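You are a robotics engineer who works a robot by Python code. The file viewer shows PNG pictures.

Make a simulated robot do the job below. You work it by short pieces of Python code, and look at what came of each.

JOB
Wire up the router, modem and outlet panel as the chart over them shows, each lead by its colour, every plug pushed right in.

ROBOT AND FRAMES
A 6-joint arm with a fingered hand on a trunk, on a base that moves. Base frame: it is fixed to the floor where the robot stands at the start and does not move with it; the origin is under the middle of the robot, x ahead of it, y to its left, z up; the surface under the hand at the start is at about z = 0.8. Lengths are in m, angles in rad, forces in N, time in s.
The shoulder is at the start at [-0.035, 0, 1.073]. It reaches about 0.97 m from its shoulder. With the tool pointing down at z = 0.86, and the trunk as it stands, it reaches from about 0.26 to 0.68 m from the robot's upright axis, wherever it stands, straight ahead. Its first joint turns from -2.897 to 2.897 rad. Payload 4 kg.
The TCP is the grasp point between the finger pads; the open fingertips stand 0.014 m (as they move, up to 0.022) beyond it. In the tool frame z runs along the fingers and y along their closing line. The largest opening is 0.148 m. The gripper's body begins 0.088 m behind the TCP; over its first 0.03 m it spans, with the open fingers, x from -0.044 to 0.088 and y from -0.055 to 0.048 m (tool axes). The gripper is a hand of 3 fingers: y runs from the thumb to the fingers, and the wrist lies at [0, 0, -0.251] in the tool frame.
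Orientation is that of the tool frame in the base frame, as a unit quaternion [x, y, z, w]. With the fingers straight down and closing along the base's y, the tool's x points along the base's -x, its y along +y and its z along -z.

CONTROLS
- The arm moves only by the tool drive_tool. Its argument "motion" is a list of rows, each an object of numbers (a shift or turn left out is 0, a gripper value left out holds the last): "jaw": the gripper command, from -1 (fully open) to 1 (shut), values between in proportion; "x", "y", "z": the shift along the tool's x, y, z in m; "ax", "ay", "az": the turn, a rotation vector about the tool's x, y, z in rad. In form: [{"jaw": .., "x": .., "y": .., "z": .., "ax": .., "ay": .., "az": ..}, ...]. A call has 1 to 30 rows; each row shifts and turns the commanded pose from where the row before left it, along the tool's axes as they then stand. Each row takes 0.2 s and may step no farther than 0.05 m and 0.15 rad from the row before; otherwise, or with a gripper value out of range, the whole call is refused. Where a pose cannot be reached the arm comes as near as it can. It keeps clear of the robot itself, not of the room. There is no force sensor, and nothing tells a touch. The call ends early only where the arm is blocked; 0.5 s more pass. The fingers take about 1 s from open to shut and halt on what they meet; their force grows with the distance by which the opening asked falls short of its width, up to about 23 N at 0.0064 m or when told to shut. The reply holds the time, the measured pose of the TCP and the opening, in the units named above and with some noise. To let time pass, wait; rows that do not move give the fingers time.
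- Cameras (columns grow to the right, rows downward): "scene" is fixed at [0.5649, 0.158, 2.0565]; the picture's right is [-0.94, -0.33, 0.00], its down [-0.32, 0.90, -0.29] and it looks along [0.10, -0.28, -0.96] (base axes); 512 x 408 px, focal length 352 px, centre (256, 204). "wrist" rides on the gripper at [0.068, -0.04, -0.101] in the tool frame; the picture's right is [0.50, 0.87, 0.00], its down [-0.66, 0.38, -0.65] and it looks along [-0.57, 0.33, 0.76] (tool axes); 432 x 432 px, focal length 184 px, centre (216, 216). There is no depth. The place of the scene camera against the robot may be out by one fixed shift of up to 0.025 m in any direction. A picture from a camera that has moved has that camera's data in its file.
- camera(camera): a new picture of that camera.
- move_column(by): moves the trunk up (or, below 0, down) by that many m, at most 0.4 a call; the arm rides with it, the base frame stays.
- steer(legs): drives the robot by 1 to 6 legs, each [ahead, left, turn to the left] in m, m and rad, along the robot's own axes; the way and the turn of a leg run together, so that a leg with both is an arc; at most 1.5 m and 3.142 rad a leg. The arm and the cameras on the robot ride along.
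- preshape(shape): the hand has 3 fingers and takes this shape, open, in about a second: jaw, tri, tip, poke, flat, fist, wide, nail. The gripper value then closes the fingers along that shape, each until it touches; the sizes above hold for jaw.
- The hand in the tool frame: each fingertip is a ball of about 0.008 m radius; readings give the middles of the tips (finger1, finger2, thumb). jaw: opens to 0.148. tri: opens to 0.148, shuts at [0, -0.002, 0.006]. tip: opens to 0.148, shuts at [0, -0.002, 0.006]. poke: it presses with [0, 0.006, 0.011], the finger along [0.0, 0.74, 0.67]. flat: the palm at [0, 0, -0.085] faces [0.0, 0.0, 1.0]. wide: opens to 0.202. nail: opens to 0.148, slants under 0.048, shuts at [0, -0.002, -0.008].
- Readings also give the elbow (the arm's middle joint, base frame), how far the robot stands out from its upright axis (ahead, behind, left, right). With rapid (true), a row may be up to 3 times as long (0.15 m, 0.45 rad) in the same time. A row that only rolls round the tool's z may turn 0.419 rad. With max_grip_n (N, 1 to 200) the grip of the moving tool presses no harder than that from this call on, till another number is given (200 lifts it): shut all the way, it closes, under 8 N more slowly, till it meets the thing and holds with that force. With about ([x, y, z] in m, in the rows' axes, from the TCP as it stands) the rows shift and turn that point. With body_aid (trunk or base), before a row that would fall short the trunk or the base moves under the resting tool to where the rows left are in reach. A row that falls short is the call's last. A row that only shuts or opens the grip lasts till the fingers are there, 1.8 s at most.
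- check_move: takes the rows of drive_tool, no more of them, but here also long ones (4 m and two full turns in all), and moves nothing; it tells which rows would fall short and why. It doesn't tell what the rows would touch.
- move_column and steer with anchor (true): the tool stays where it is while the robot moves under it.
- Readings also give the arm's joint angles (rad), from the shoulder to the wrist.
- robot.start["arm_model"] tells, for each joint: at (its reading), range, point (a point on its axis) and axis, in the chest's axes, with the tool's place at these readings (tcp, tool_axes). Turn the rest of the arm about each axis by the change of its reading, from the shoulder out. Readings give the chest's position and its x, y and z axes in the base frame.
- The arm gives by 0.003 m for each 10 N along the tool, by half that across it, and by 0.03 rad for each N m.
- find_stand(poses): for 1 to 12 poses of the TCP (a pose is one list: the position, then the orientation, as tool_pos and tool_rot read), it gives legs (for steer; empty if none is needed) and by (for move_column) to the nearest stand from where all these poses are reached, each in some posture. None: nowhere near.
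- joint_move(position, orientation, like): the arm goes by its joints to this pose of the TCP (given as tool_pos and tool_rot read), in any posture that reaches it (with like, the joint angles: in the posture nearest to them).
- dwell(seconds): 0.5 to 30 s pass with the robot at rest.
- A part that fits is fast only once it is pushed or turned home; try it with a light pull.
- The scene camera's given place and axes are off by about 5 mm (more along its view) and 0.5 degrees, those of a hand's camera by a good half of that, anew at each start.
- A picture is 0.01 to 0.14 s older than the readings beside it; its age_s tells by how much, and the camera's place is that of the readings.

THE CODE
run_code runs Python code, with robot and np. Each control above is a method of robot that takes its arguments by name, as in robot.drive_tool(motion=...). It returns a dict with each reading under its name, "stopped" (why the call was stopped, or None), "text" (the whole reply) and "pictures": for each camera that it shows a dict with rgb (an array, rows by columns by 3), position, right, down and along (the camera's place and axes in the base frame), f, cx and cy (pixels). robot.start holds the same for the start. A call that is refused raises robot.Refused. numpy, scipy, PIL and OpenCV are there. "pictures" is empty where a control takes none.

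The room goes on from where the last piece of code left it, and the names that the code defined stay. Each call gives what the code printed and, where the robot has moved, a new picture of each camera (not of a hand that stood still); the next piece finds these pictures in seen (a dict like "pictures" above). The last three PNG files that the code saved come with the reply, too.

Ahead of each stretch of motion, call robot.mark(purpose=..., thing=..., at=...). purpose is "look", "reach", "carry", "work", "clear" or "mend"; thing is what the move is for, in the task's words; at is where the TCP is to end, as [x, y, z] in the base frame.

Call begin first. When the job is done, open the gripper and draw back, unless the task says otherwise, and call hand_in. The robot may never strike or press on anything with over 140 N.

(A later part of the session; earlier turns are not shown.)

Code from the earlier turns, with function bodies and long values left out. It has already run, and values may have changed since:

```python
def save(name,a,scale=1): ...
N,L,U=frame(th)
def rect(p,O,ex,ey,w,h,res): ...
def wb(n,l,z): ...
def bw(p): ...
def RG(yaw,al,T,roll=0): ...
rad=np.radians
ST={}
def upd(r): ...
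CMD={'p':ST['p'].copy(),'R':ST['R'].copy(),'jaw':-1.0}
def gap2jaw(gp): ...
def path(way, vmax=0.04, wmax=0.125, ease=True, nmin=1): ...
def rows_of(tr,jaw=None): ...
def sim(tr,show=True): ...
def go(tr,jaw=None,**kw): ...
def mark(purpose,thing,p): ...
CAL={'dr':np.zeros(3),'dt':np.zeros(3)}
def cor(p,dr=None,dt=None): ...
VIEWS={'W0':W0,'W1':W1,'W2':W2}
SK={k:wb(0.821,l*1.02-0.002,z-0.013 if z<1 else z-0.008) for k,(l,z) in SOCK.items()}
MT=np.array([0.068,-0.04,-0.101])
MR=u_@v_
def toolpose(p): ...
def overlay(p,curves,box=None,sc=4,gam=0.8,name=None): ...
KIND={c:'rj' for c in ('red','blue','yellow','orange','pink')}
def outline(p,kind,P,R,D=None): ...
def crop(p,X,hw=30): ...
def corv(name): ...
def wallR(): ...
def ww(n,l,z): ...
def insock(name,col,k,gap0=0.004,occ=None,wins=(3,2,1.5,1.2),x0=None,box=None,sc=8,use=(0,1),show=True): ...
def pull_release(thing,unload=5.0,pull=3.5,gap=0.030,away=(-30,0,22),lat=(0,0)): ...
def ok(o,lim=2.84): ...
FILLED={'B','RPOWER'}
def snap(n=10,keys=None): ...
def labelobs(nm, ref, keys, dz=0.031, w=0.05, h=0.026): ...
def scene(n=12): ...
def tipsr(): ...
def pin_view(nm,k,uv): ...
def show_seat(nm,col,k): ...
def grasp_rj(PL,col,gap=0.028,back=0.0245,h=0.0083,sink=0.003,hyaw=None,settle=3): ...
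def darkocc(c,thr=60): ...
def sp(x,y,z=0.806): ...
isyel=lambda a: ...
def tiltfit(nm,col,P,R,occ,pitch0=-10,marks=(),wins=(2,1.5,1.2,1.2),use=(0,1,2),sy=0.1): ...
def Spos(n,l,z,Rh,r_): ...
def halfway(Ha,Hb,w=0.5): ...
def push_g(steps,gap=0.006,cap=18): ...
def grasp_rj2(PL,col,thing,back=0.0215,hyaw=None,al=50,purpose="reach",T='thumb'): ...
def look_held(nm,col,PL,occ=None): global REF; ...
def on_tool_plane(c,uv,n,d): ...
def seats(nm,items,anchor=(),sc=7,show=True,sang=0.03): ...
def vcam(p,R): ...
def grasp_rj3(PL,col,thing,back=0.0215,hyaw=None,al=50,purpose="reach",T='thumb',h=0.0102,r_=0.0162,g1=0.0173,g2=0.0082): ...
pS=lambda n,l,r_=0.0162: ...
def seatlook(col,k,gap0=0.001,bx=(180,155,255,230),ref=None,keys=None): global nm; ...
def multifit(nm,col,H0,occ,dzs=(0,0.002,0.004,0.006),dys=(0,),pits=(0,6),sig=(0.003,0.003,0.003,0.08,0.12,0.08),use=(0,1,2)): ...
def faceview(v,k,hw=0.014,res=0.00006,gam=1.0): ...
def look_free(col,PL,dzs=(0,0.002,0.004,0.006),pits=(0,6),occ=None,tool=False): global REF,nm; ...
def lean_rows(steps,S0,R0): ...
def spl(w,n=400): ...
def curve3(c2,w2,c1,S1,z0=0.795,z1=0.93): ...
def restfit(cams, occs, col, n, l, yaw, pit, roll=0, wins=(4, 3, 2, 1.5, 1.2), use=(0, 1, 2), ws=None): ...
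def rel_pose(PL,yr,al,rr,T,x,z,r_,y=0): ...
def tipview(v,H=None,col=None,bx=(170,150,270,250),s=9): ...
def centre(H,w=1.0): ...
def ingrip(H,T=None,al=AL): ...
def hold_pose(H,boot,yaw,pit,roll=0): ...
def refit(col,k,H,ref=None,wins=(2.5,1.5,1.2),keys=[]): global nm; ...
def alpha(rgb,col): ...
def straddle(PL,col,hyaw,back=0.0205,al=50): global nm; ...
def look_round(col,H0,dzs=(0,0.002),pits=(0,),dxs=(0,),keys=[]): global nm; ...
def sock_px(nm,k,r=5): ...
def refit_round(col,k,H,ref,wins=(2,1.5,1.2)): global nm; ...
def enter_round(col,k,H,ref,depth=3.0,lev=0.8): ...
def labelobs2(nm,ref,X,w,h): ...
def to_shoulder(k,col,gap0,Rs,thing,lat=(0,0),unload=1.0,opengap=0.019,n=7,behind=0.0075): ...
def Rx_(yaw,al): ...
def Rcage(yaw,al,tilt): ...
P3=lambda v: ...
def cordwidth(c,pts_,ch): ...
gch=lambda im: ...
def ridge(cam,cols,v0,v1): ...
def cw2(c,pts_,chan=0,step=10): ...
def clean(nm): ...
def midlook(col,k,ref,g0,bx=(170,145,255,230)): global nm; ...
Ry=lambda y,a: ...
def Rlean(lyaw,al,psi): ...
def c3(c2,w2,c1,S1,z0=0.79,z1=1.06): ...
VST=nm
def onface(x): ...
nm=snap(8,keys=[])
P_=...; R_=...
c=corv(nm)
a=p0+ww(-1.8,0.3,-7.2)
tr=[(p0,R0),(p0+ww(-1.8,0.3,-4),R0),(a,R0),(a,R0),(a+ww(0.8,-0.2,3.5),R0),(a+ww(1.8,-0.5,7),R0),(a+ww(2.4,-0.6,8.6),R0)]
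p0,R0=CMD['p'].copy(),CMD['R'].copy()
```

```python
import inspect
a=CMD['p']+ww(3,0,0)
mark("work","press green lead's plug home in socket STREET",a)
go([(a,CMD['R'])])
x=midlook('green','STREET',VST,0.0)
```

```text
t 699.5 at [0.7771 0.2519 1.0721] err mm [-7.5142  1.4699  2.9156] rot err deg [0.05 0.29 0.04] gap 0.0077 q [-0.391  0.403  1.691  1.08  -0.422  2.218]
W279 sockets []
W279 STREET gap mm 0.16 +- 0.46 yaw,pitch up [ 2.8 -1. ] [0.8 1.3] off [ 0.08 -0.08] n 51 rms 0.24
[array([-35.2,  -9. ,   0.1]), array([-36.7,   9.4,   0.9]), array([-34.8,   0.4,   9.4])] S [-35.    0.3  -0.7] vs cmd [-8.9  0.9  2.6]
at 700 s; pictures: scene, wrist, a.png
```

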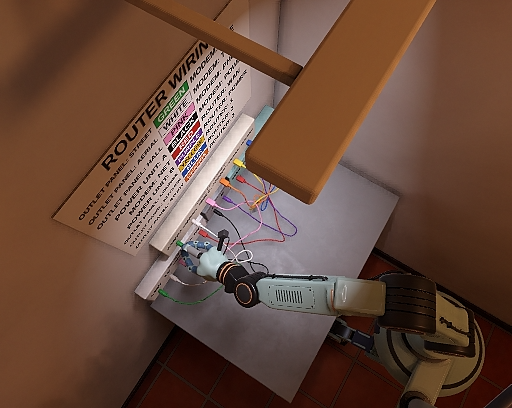

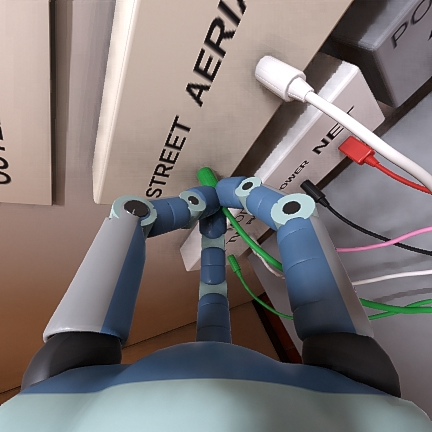

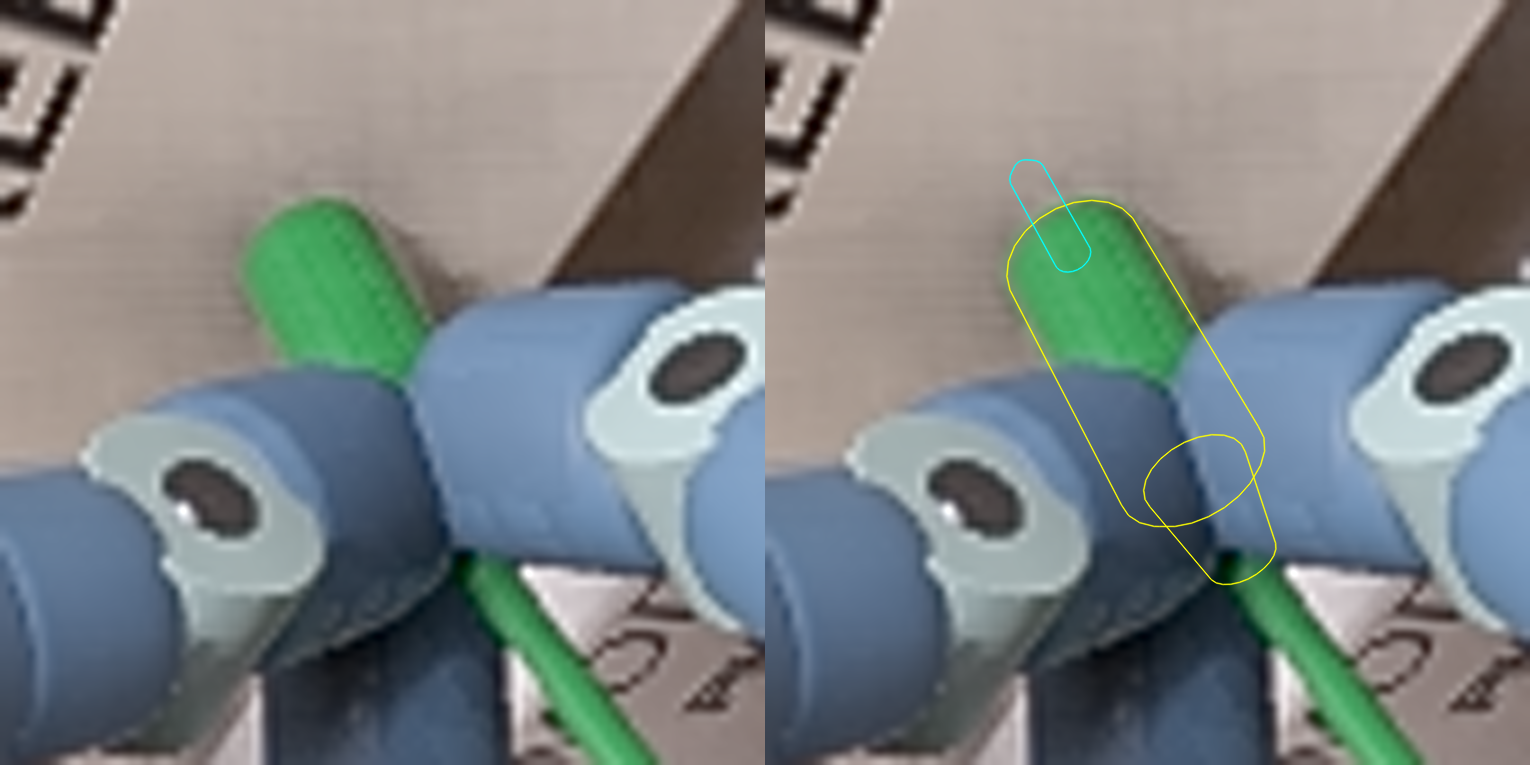

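```python
pull_release("green lead's plug in socket STREET",unload=7.0,pull=3.5,gap=0.030,away=(-28,0,38),lat=(0,1.0))
nm=snap(10,keys=[]);clean(nm);labelobs(nm,VST,['STREET'])
x=seats(nm,[('green','STREET'),('white','AERIAL')])
```

```text
t 700.5 at [0.7749 0.2514 1.0714] err mm [0.8633 0.9667 1.2156] rot err deg [-0.01  0.21  0.  ] gap 0.0058 q [-0.393  0.391  1.71   1.058 -0.431  2.243]
t 702.4 at [0.7478 0.253  1.1081] err mm [ 1.7021  2.8734 -0.0844] rot err deg [-0.01  0.21  0.  ] gap 0.0304 q [-0.421  0.286  1.772  1.182 -0.433  2.121]
W280 sockets []
cam [-0.05 -0.05 -0.02 -1.06  0.83  0.54]
STREET green gap -0.22 +- 0.58 yaw,pitch [0.7 0.2] n 57
AERIAL white gap -0.62 +- 0.59 yaw,pitch [0.3 0.1] n 90
at 702 s; pictures: scene, wrist, a.png
```

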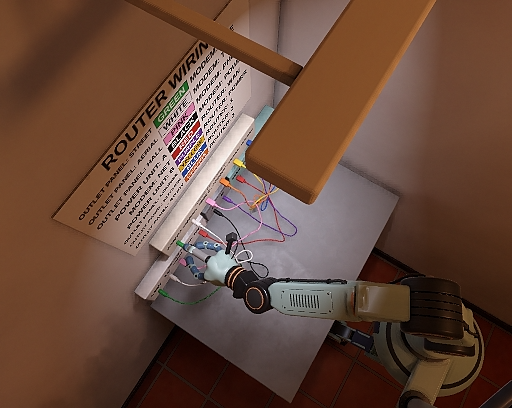

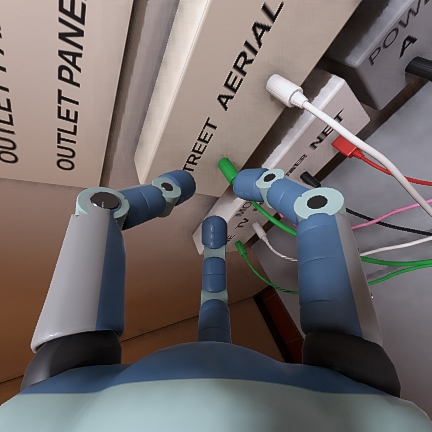

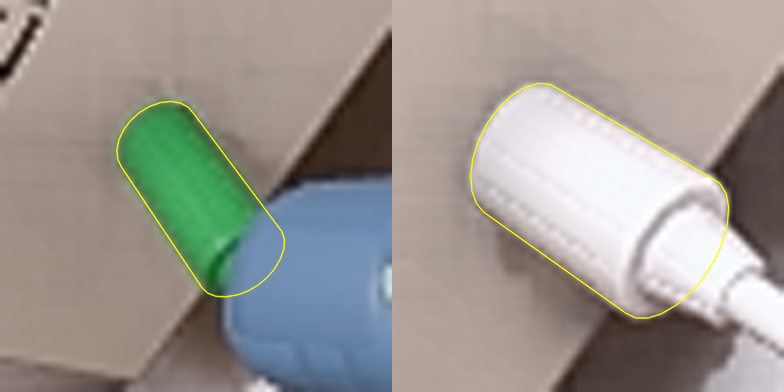

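```python
FILLED.add('STREET')
for k in SK: print(k,bw(SK[k]).round(4))
W_=wallR()
for n_,v in VIEWS.items():
    try:
        pt,Rt=toolpose(v)
    except Exception as e:
        continue
    b=bw(pt)
    if b[0]<0.66 and b[2]>1.05:
        z=bw(Rt[:,2]);print(n_,b.round(3),'z',z.round(2),'y',bw(Rt[:,1]).round(2))
```

```text
STREET [0.8135 0.2514 1.0651]
AERIAL [0.8141 0.1761 1.0651]
HALL [0.8147 0.1009 1.0651]
STUDY [0.8153 0.026  1.0651]
LOUNGE [ 0.8159 -0.0491  1.0651]
KITCHEN [ 0.8165 -0.1241  1.0651]
LINE [0.8124 0.401  0.9249]
TV [0.8129 0.344  0.9249]
PHONE [0.8133 0.2889 0.9249]
MPOWER [0.8138 0.2327 0.9249]
NET [0.8142 0.177  0.9249]
A [0.8149 0.0916 0.9249]
B [0.8154 0.0356 0.9249]
WAN [ 0.8161 -0.0494  0.9249]
RPOWER [ 0.8165 -0.1055  0.9249]
1 [ 0.817  -0.1616  0.9249]
2 [ 0.8174 -0.2176  0.9249]
3 [ 0.8179 -0.2736  0.9249]
W0 [ 0.345 -0.021  1.281] z [-0.  0. -1.] y [-0.22  0.97  0.  ]
W1 [ 0.435 -0.039  1.282] z [ 0. -0. -1.] y [-0.  1. -0.]
W155 [ 0.644 -0.135  1.096] z [ 0.8  -0.1  -0.59] y [-0.59  0.04 -0.81]
W189 [0.557 0.048 1.14 ] z [ 0.73 -0.3  -0.62] y [-0.57  0.23 -0.79]
W196 [0.581 0.421 1.136] z [-0.21  0.87 -0.45] y [0.77 0.43 0.47]
W235 [0.564 0.007 1.141] z [ 0.8  -0.12 -0.59] y [-0.47  0.49 -0.73]
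W236 [0.518 0.068 1.235] z [ 0.93  0.04 -0.37] y [-0.37 -0.02 -0.93]
W237 [0.633 0.334 1.205] z [ 0.86  0.12 -0.5 ] y [-0.49 -0.06 -0.87]
at 702 s; pictures: none, as the robot has not moved
```

```python
print(KIND)
x=seats(nm,[('green','LINE'),('white','TV'),('red','NET'),('black','A')],sc=6)
c=corv(nm)
save('b.png',overlay(c,[],(200,30,432,290),4))
save('c.png',np.hstack([overlay(corv(n_),[],(0,0,432,432),1) for n_ in ['W235','W236','W155']]))
```

```text
{'red': 'rj', 'blue': 'rj', 'yellow': 'rj', 'orange': 'rj', 'pink': 'rj', 'purple': 'dc', 'black': 'dc', 'green': 'co', 'white': 'co'}
cam [-0.13 -0.13  0.05 -0.82  0.84  0.14]
LINE green gap 0.27 +- 0.7 yaw,pitch [0.6 0.5] n 41
TV white gap 0.65 +- 0.65 yaw,pitch [-0.6 -0.4] n 43
NET red gap 0.73 +- 0.59 yaw,pitch [-1.9  0.4] n 60
A black gap 0.5 +- 0.61 yaw,pitch [ 0.9 -0. ] n 53
at 702 s; pictures: a.png, b.png, c.png
```

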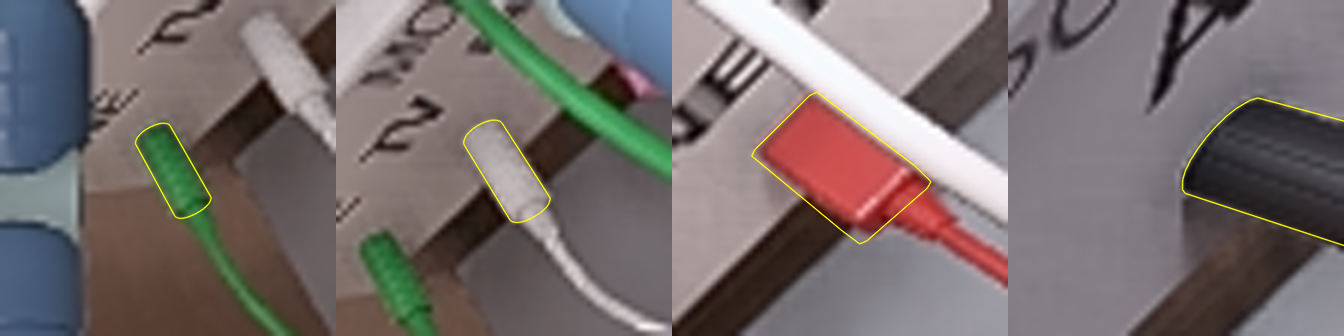

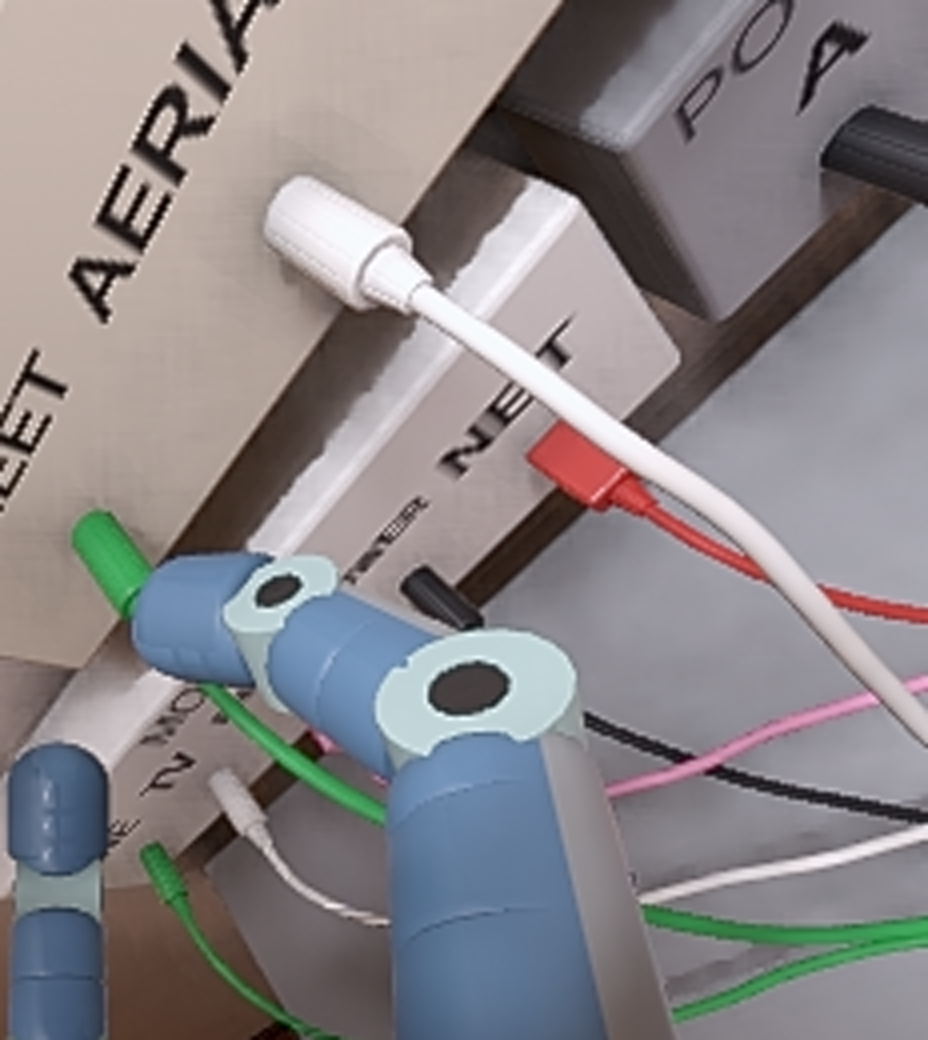

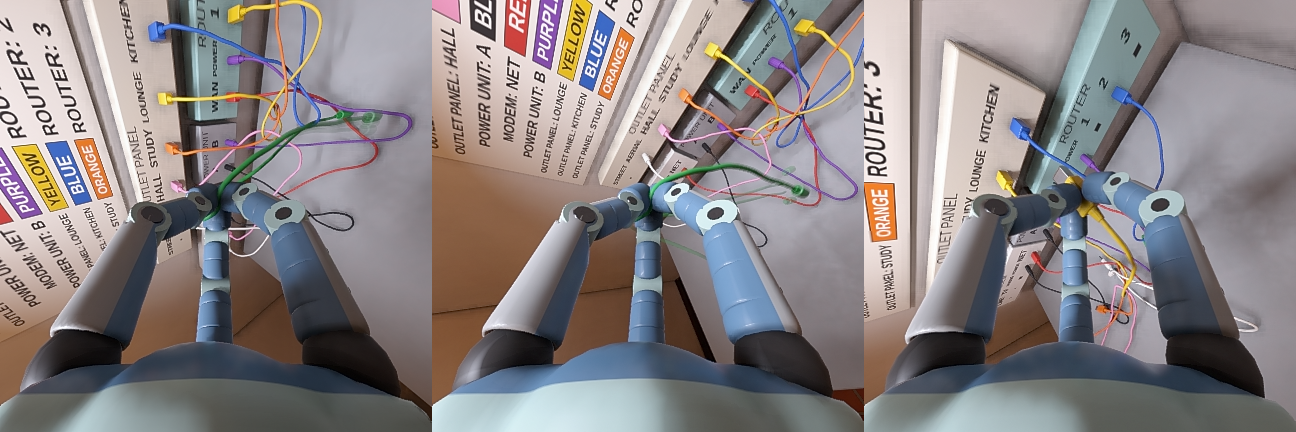

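```python
def predict(p,R):
    C=R@MR;o=p+R@MT;out={}
    for k in SK:
        v=C.T@(SK[k]-o);out[k]=(int(216+184*v[0]/v[2]),int(216+184*v[1]/v[2]),int(np.linalg.norm(v)*1000))
    return out
print(bw(CMD['R'][:,2]),bw(RG(0,rad(64),'thumb')[:,2]))
for (n_,l_,z_,yw,al) in [(0.69,0.16,1.125,-8,60),(0.63,-0.03,1.13,-20,55),(0.62,0.0,1.14,-25,55),(0.64,-0.06,1.13,-18,55)]:
    p=wb(n_,l_,z_);R=RG(rad(yw),rad(al),'thumb');print((n_,l_,z_,yw,al),predict(p,R))
tr=path([(wb(0.69,0.17,1.125),RG(rad(-8),rad(60),'thumb')),(wb(0.63,-0.03,1.13),RG(rad(-20),rad(55),'thumb'))])
o=sim(tr);print(ok(o))
```

```text
[ 0.8988  0.0073 -0.4384] [ 0.8988 -0.     -0.4384]
(0.69, 0.16, 1.125, -8, 60) {'STREET': (179, 204, 288), 'AERIAL': (198, 159, 258), 'HALL': (223, 99, 247), 'STUDY': (260, 14, 259), 'LOUNGE': (315, -117, 291), 'KITCHEN': (412, -345, 336), 'LINE': (209, 255, 458), 'TV': (220, 238, 423), 'PHONE': (231, 220, 395), 'MPOWER': (244, 199, 372), 'NET': (260, 175, 356), 'A': (289, 129, 349), 'B': (312, 91, 355), 'WAN': (359, 17, 381), 'RPOWER': (401, -48, 406), '1': (456, -134, 438), '2': (530, -253, 474), '3': (639, -425, 513)}
(0.63, -0.03, 1.13, -20, 55) {'STREET': (143, 284, 445), 'AERIAL': (148, 256, 394), 'HALL': (155, 224, 352), 'STUDY': (162, 185, 322), 'LOUNGE': (172, 138, 308), 'KITCHEN': (183, 81, 312), 'LINE': (182, 306, 617), 'TV': (187, 292, 574), 'PHONE': (191, 278, 536), 'MPOWER': (196, 262, 500), 'NET': (202, 244, 468), 'A': (212, 214, 429), 'B': (219, 192, 411), 'WAN': (232, 154, 398), 'RPOWER': (241, 125, 399), '1': (252, 92, 407), '2': (264, 54, 423), '3': (278, 11, 446)}
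(0.62, 0.0, 1.14, -25, 55) {'STREET': (151, 282, 432), 'AERIAL': (156, 252, 386), 'HALL': (161, 217, 351), 'STUDY': (167, 176, 329), 'LOUNGE': (175, 129, 324), 'KITCHEN': (183, 73, 336), 'LINE': (191, 308, 600), 'TV': (195, 293, 560), 'PHONE': (199, 277, 524), 'MPOWER': (203, 259, 492), 'NET': (208, 241, 464), 'A': (216, 209, 432), 'B': (222, 186, 419), 'WAN': (232, 147, 414), 'RPOWER': (240, 118, 419), '1': (248, 85, 433), '2': (257, 50, 452), '3': (268, 10, 478)}
(0.64, -0.06, 1.13, -18, 55) {'STREET': (141, 292, 463), 'AERIAL': (147, 266, 409), 'HALL': (154, 236, 361), 'STUDY': (162, 200, 325), 'LOUNGE': (172, 156, 303), 'KITCHEN': (184, 101, 298), 'LINE': (179, 310, 638), 'TV': (184, 297, 594), 'PHONE': (189, 284, 553), 'MPOWER': (194, 269, 515), 'NET': (200, 252, 480), 'A': (210, 224, 436), 'B': (218, 203, 414), 'WAN': (231, 167, 393), 'RPOWER': (241, 139, 390), '1': (253, 107, 394), '2': (266, 71, 406), '3': (281, 29, 425)}
[[-0.41  0.24  1.82  1.22 -0.44  2.1   0.    0.73  0.23  1.11  0.51  0.24  1.23]
 [-0.4   0.16  1.89  1.31 -0.46  2.03  0.    0.71  0.21  1.12  0.49  0.22  1.24]
 [-0.37  0.1   1.94  1.4  -0.47  1.96  0.    0.69  0.18  1.12  0.48  0.2   1.25]
 [-0.32  0.05  2.    1.43 -0.45  1.94  0.    0.68  0.15  1.13  0.47  0.18  1.25]
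 [-0.27  0.    2.04  1.46 -0.42  1.92  0.    0.66  0.11  1.13  0.46  0.16  1.26]
 [-0.2  -0.04  2.08  1.48 -0.39  1.89  0.    0.65  0.08  1.13  0.45  0.13  1.26]
 [-0.12 -0.07  2.11  1.52 -0.34  1.84  0.    0.64  0.04  1.13  0.44  0.1   1.27]
 [-0.04 -0.09  2.12  1.57 -0.29  1.77  0.    0.64  0.01  1.13  0.44  0.07  1.27]
 [ 0.03 -0.1   2.12  1.62 -0.25  1.71  0.    0.63 -0.02  1.13  0.44  0.05  1.27]
 [ 0.06 -0.1   2.11  1.65 -0.23  1.67  0.    0.63 -0.03  1.13  0.44  0.04  1.27]]
True
at 702 s; pictures: none, as the robot has not moved
```

```python
pe=wb(0.62,-0.04,1.135)
tr=path([(wb(0.695,0.19,1.135),RG(rad(-7),rad(60),'thumb')),(pe,RG(rad(-20),rad(55),'thumb'))])
o=sim(tr,show=False)
rows=rows_of(tr,None)
for i,r_ in enumerate(rows): r_['jaw']=float(np.interp(i,[0,6],[gap2jaw(0.040),-1]))
if ok(o):
    mark("clear","outlet panel, all leads plugged in",pe)
    r=robot.drive_tool(motion=rows);upd(r);print(r['stopped'],bw(ST['p']),ST['gap'])
    CMD['p'],CMD['R'],CMD['jaw']=tr[-1][0].copy(),tr[-1][1].copy(),-1
    nm=snap(16,keys=[]);clean(nm)
    c=corv(nm);save('b.png',overlay(c,[],(100,0,340,330),4))
```

```text
None [ 0.622  -0.0378  1.1349] 0.1478
W281 sockets []
at 705 s; pictures: scene, wrist, b.png
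```

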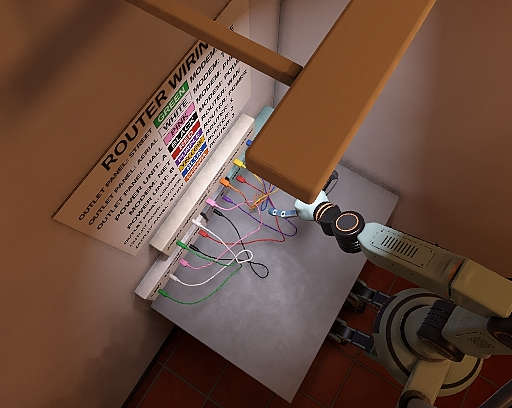

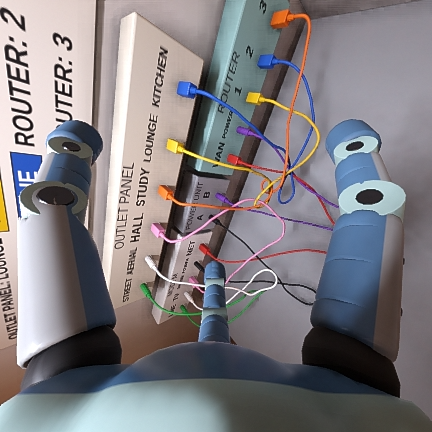

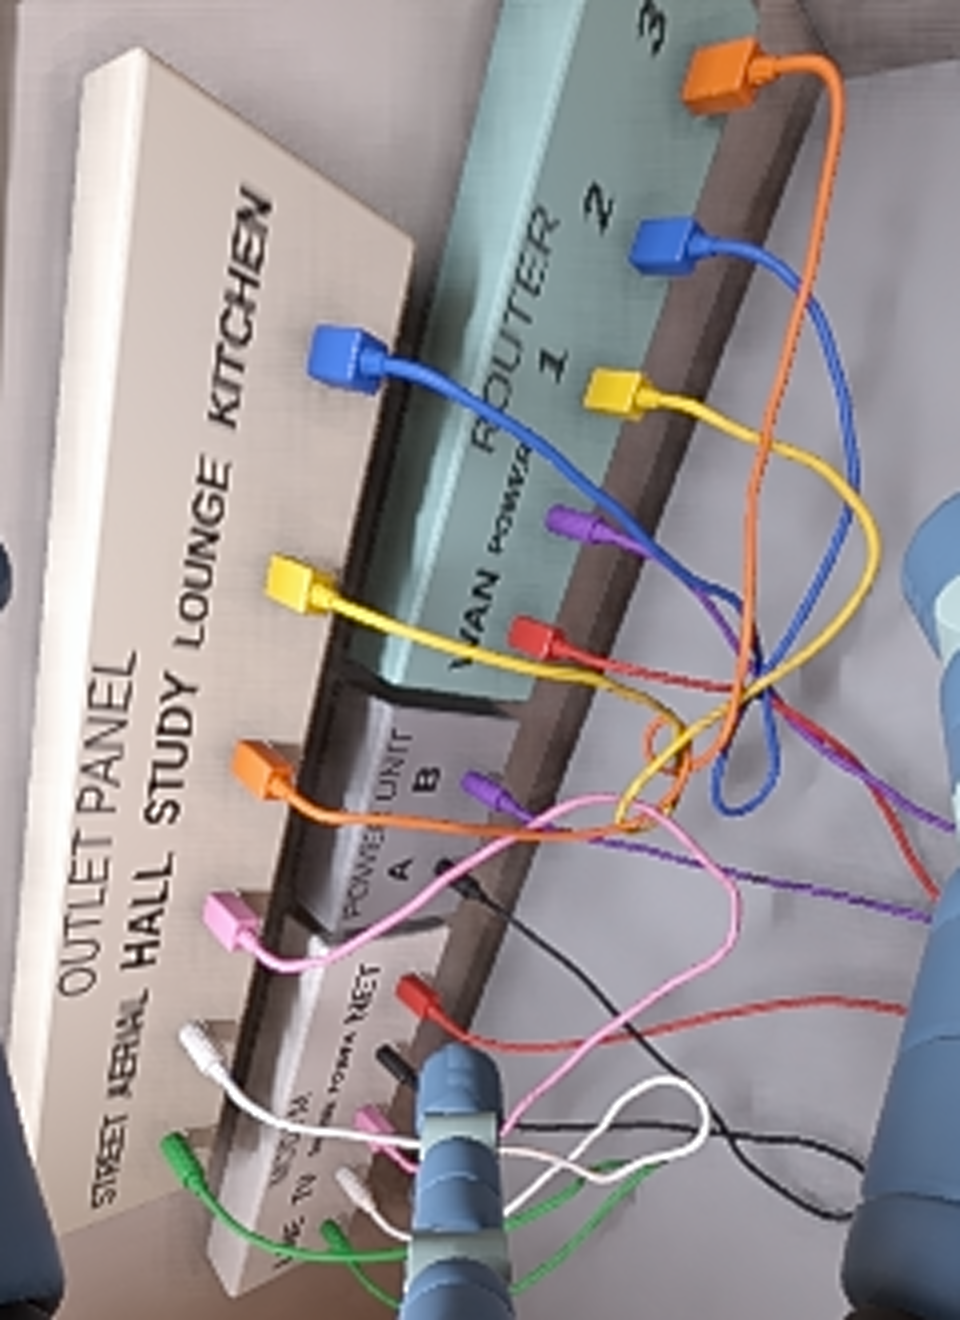

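```python
ALL=[('green','STREET'),('white','AERIAL'),('pink','HALL'),('orange','STUDY'),('yellow','LOUNGE'),('blue','KITCHEN'),('green','LINE'),('white','TV'),('pink','PHONE'),('black','MPOWER'),('red','NET'),('black','A'),('purple','B'),('red','WAN'),('purple','RPOWER'),('yellow','1'),('blue','2'),('orange','3')]
try:
    print(labelobs(nm,'W155',['KITCHEN','LOUNGE','1','2','3']))
except Exception as e: print('lab',e)
x=seats(nm,ALL,show=False)
c=cor(VIEWS[nm],CAL['dr']+x[:3],CAL['dt']+x[3:6]);W_=wallR();ims=[]
for col,k in ALL:
    box=crop(c,SK[k]-W_[:,0]*0.014,14)
    ims.append(overlay(c,outline(c,KIND[col],SK[k],W_)[:1],box,9))
h=min(i.shape[0] for i in ims);w=min(i.shape[1] for i in ims)
save('a.png',np.vstack([np.hstack([i[:h,:w] for i in ims[j:j+6]]) for j in (0,6,12)]))
s=scene(16)
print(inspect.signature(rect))
O=wb(0.85,0.50,1.62)
im=rect(s,O,-W_[:,1],-U,0.9,0.55,0.0007)
save('c.png',im)
```

```text
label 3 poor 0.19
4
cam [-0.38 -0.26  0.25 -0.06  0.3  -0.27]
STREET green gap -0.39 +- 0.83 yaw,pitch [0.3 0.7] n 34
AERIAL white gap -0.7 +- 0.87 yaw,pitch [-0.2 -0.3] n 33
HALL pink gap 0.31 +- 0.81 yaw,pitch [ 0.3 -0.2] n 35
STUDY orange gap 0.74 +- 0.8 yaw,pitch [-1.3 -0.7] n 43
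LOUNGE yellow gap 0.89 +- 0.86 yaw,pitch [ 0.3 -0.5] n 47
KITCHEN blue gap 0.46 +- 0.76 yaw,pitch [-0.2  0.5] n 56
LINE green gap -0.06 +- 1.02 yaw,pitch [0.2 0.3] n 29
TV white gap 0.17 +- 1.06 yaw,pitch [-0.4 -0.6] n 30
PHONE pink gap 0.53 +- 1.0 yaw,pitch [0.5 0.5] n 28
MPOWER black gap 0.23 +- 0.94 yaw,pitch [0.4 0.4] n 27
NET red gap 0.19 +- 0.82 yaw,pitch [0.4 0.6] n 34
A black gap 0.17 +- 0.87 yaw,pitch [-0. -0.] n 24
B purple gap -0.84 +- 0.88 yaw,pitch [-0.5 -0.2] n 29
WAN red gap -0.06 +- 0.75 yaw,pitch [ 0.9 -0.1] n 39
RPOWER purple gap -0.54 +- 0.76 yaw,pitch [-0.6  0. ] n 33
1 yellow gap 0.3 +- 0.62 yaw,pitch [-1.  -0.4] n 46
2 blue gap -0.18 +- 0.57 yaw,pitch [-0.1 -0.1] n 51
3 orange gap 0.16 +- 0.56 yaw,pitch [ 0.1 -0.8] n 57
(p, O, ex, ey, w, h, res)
at 705 s; pictures: a.png, c.png
```

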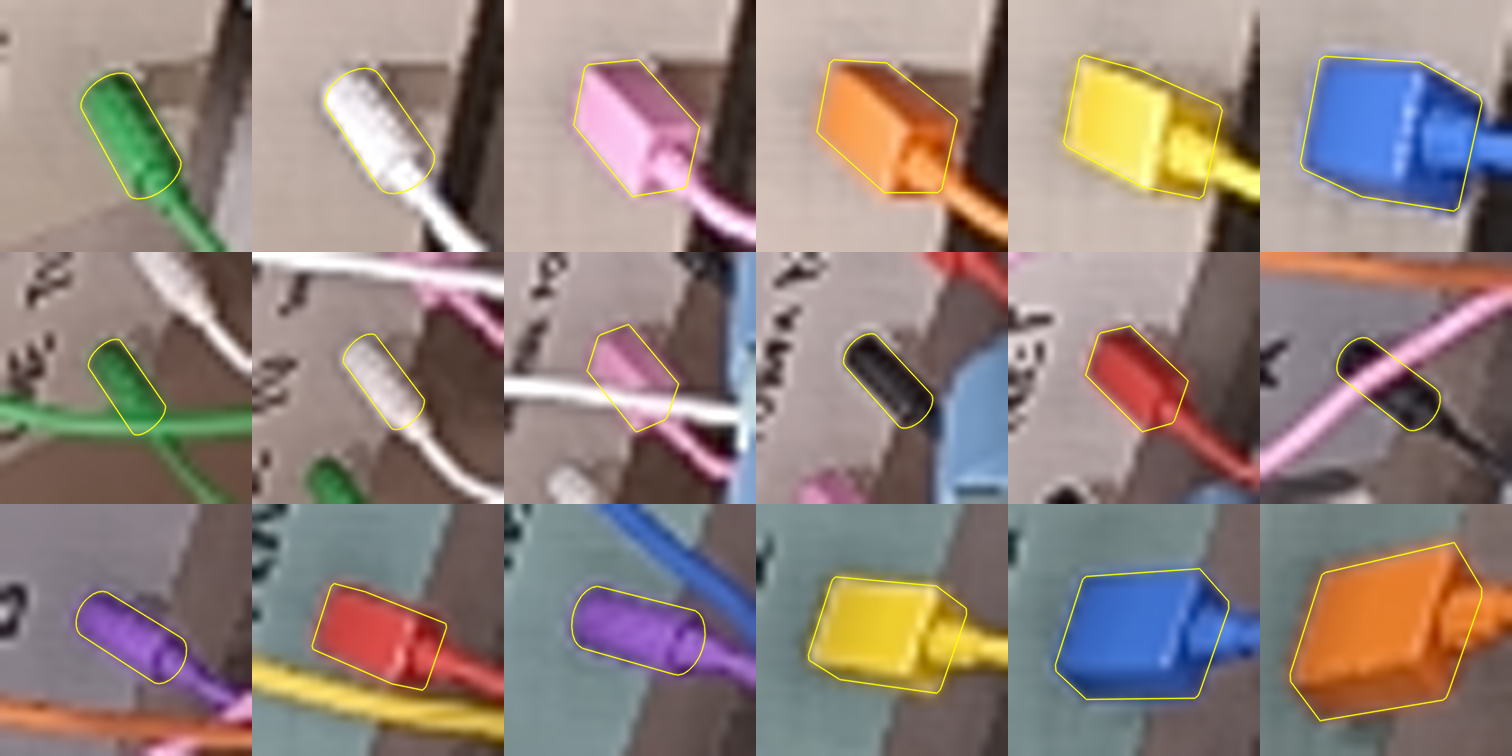

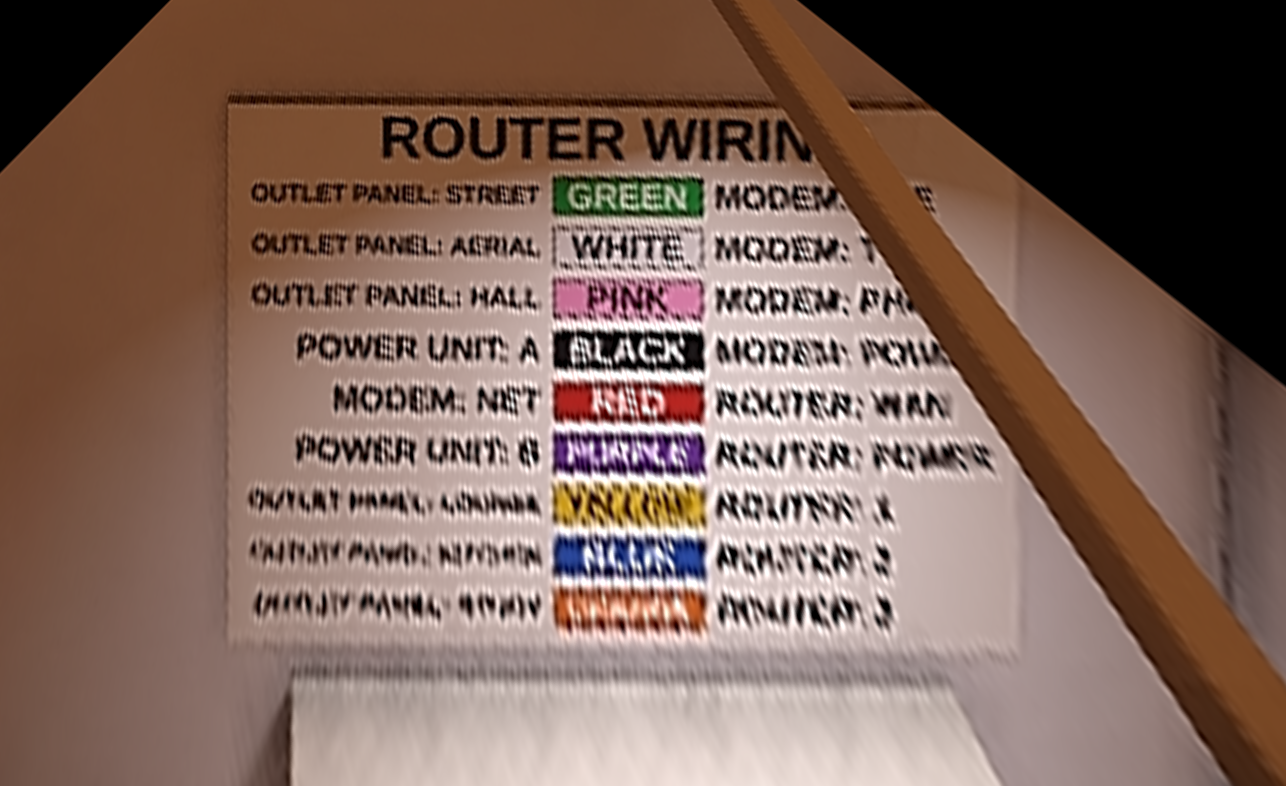

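Request:
hand_in()

```text
Handed in.
```

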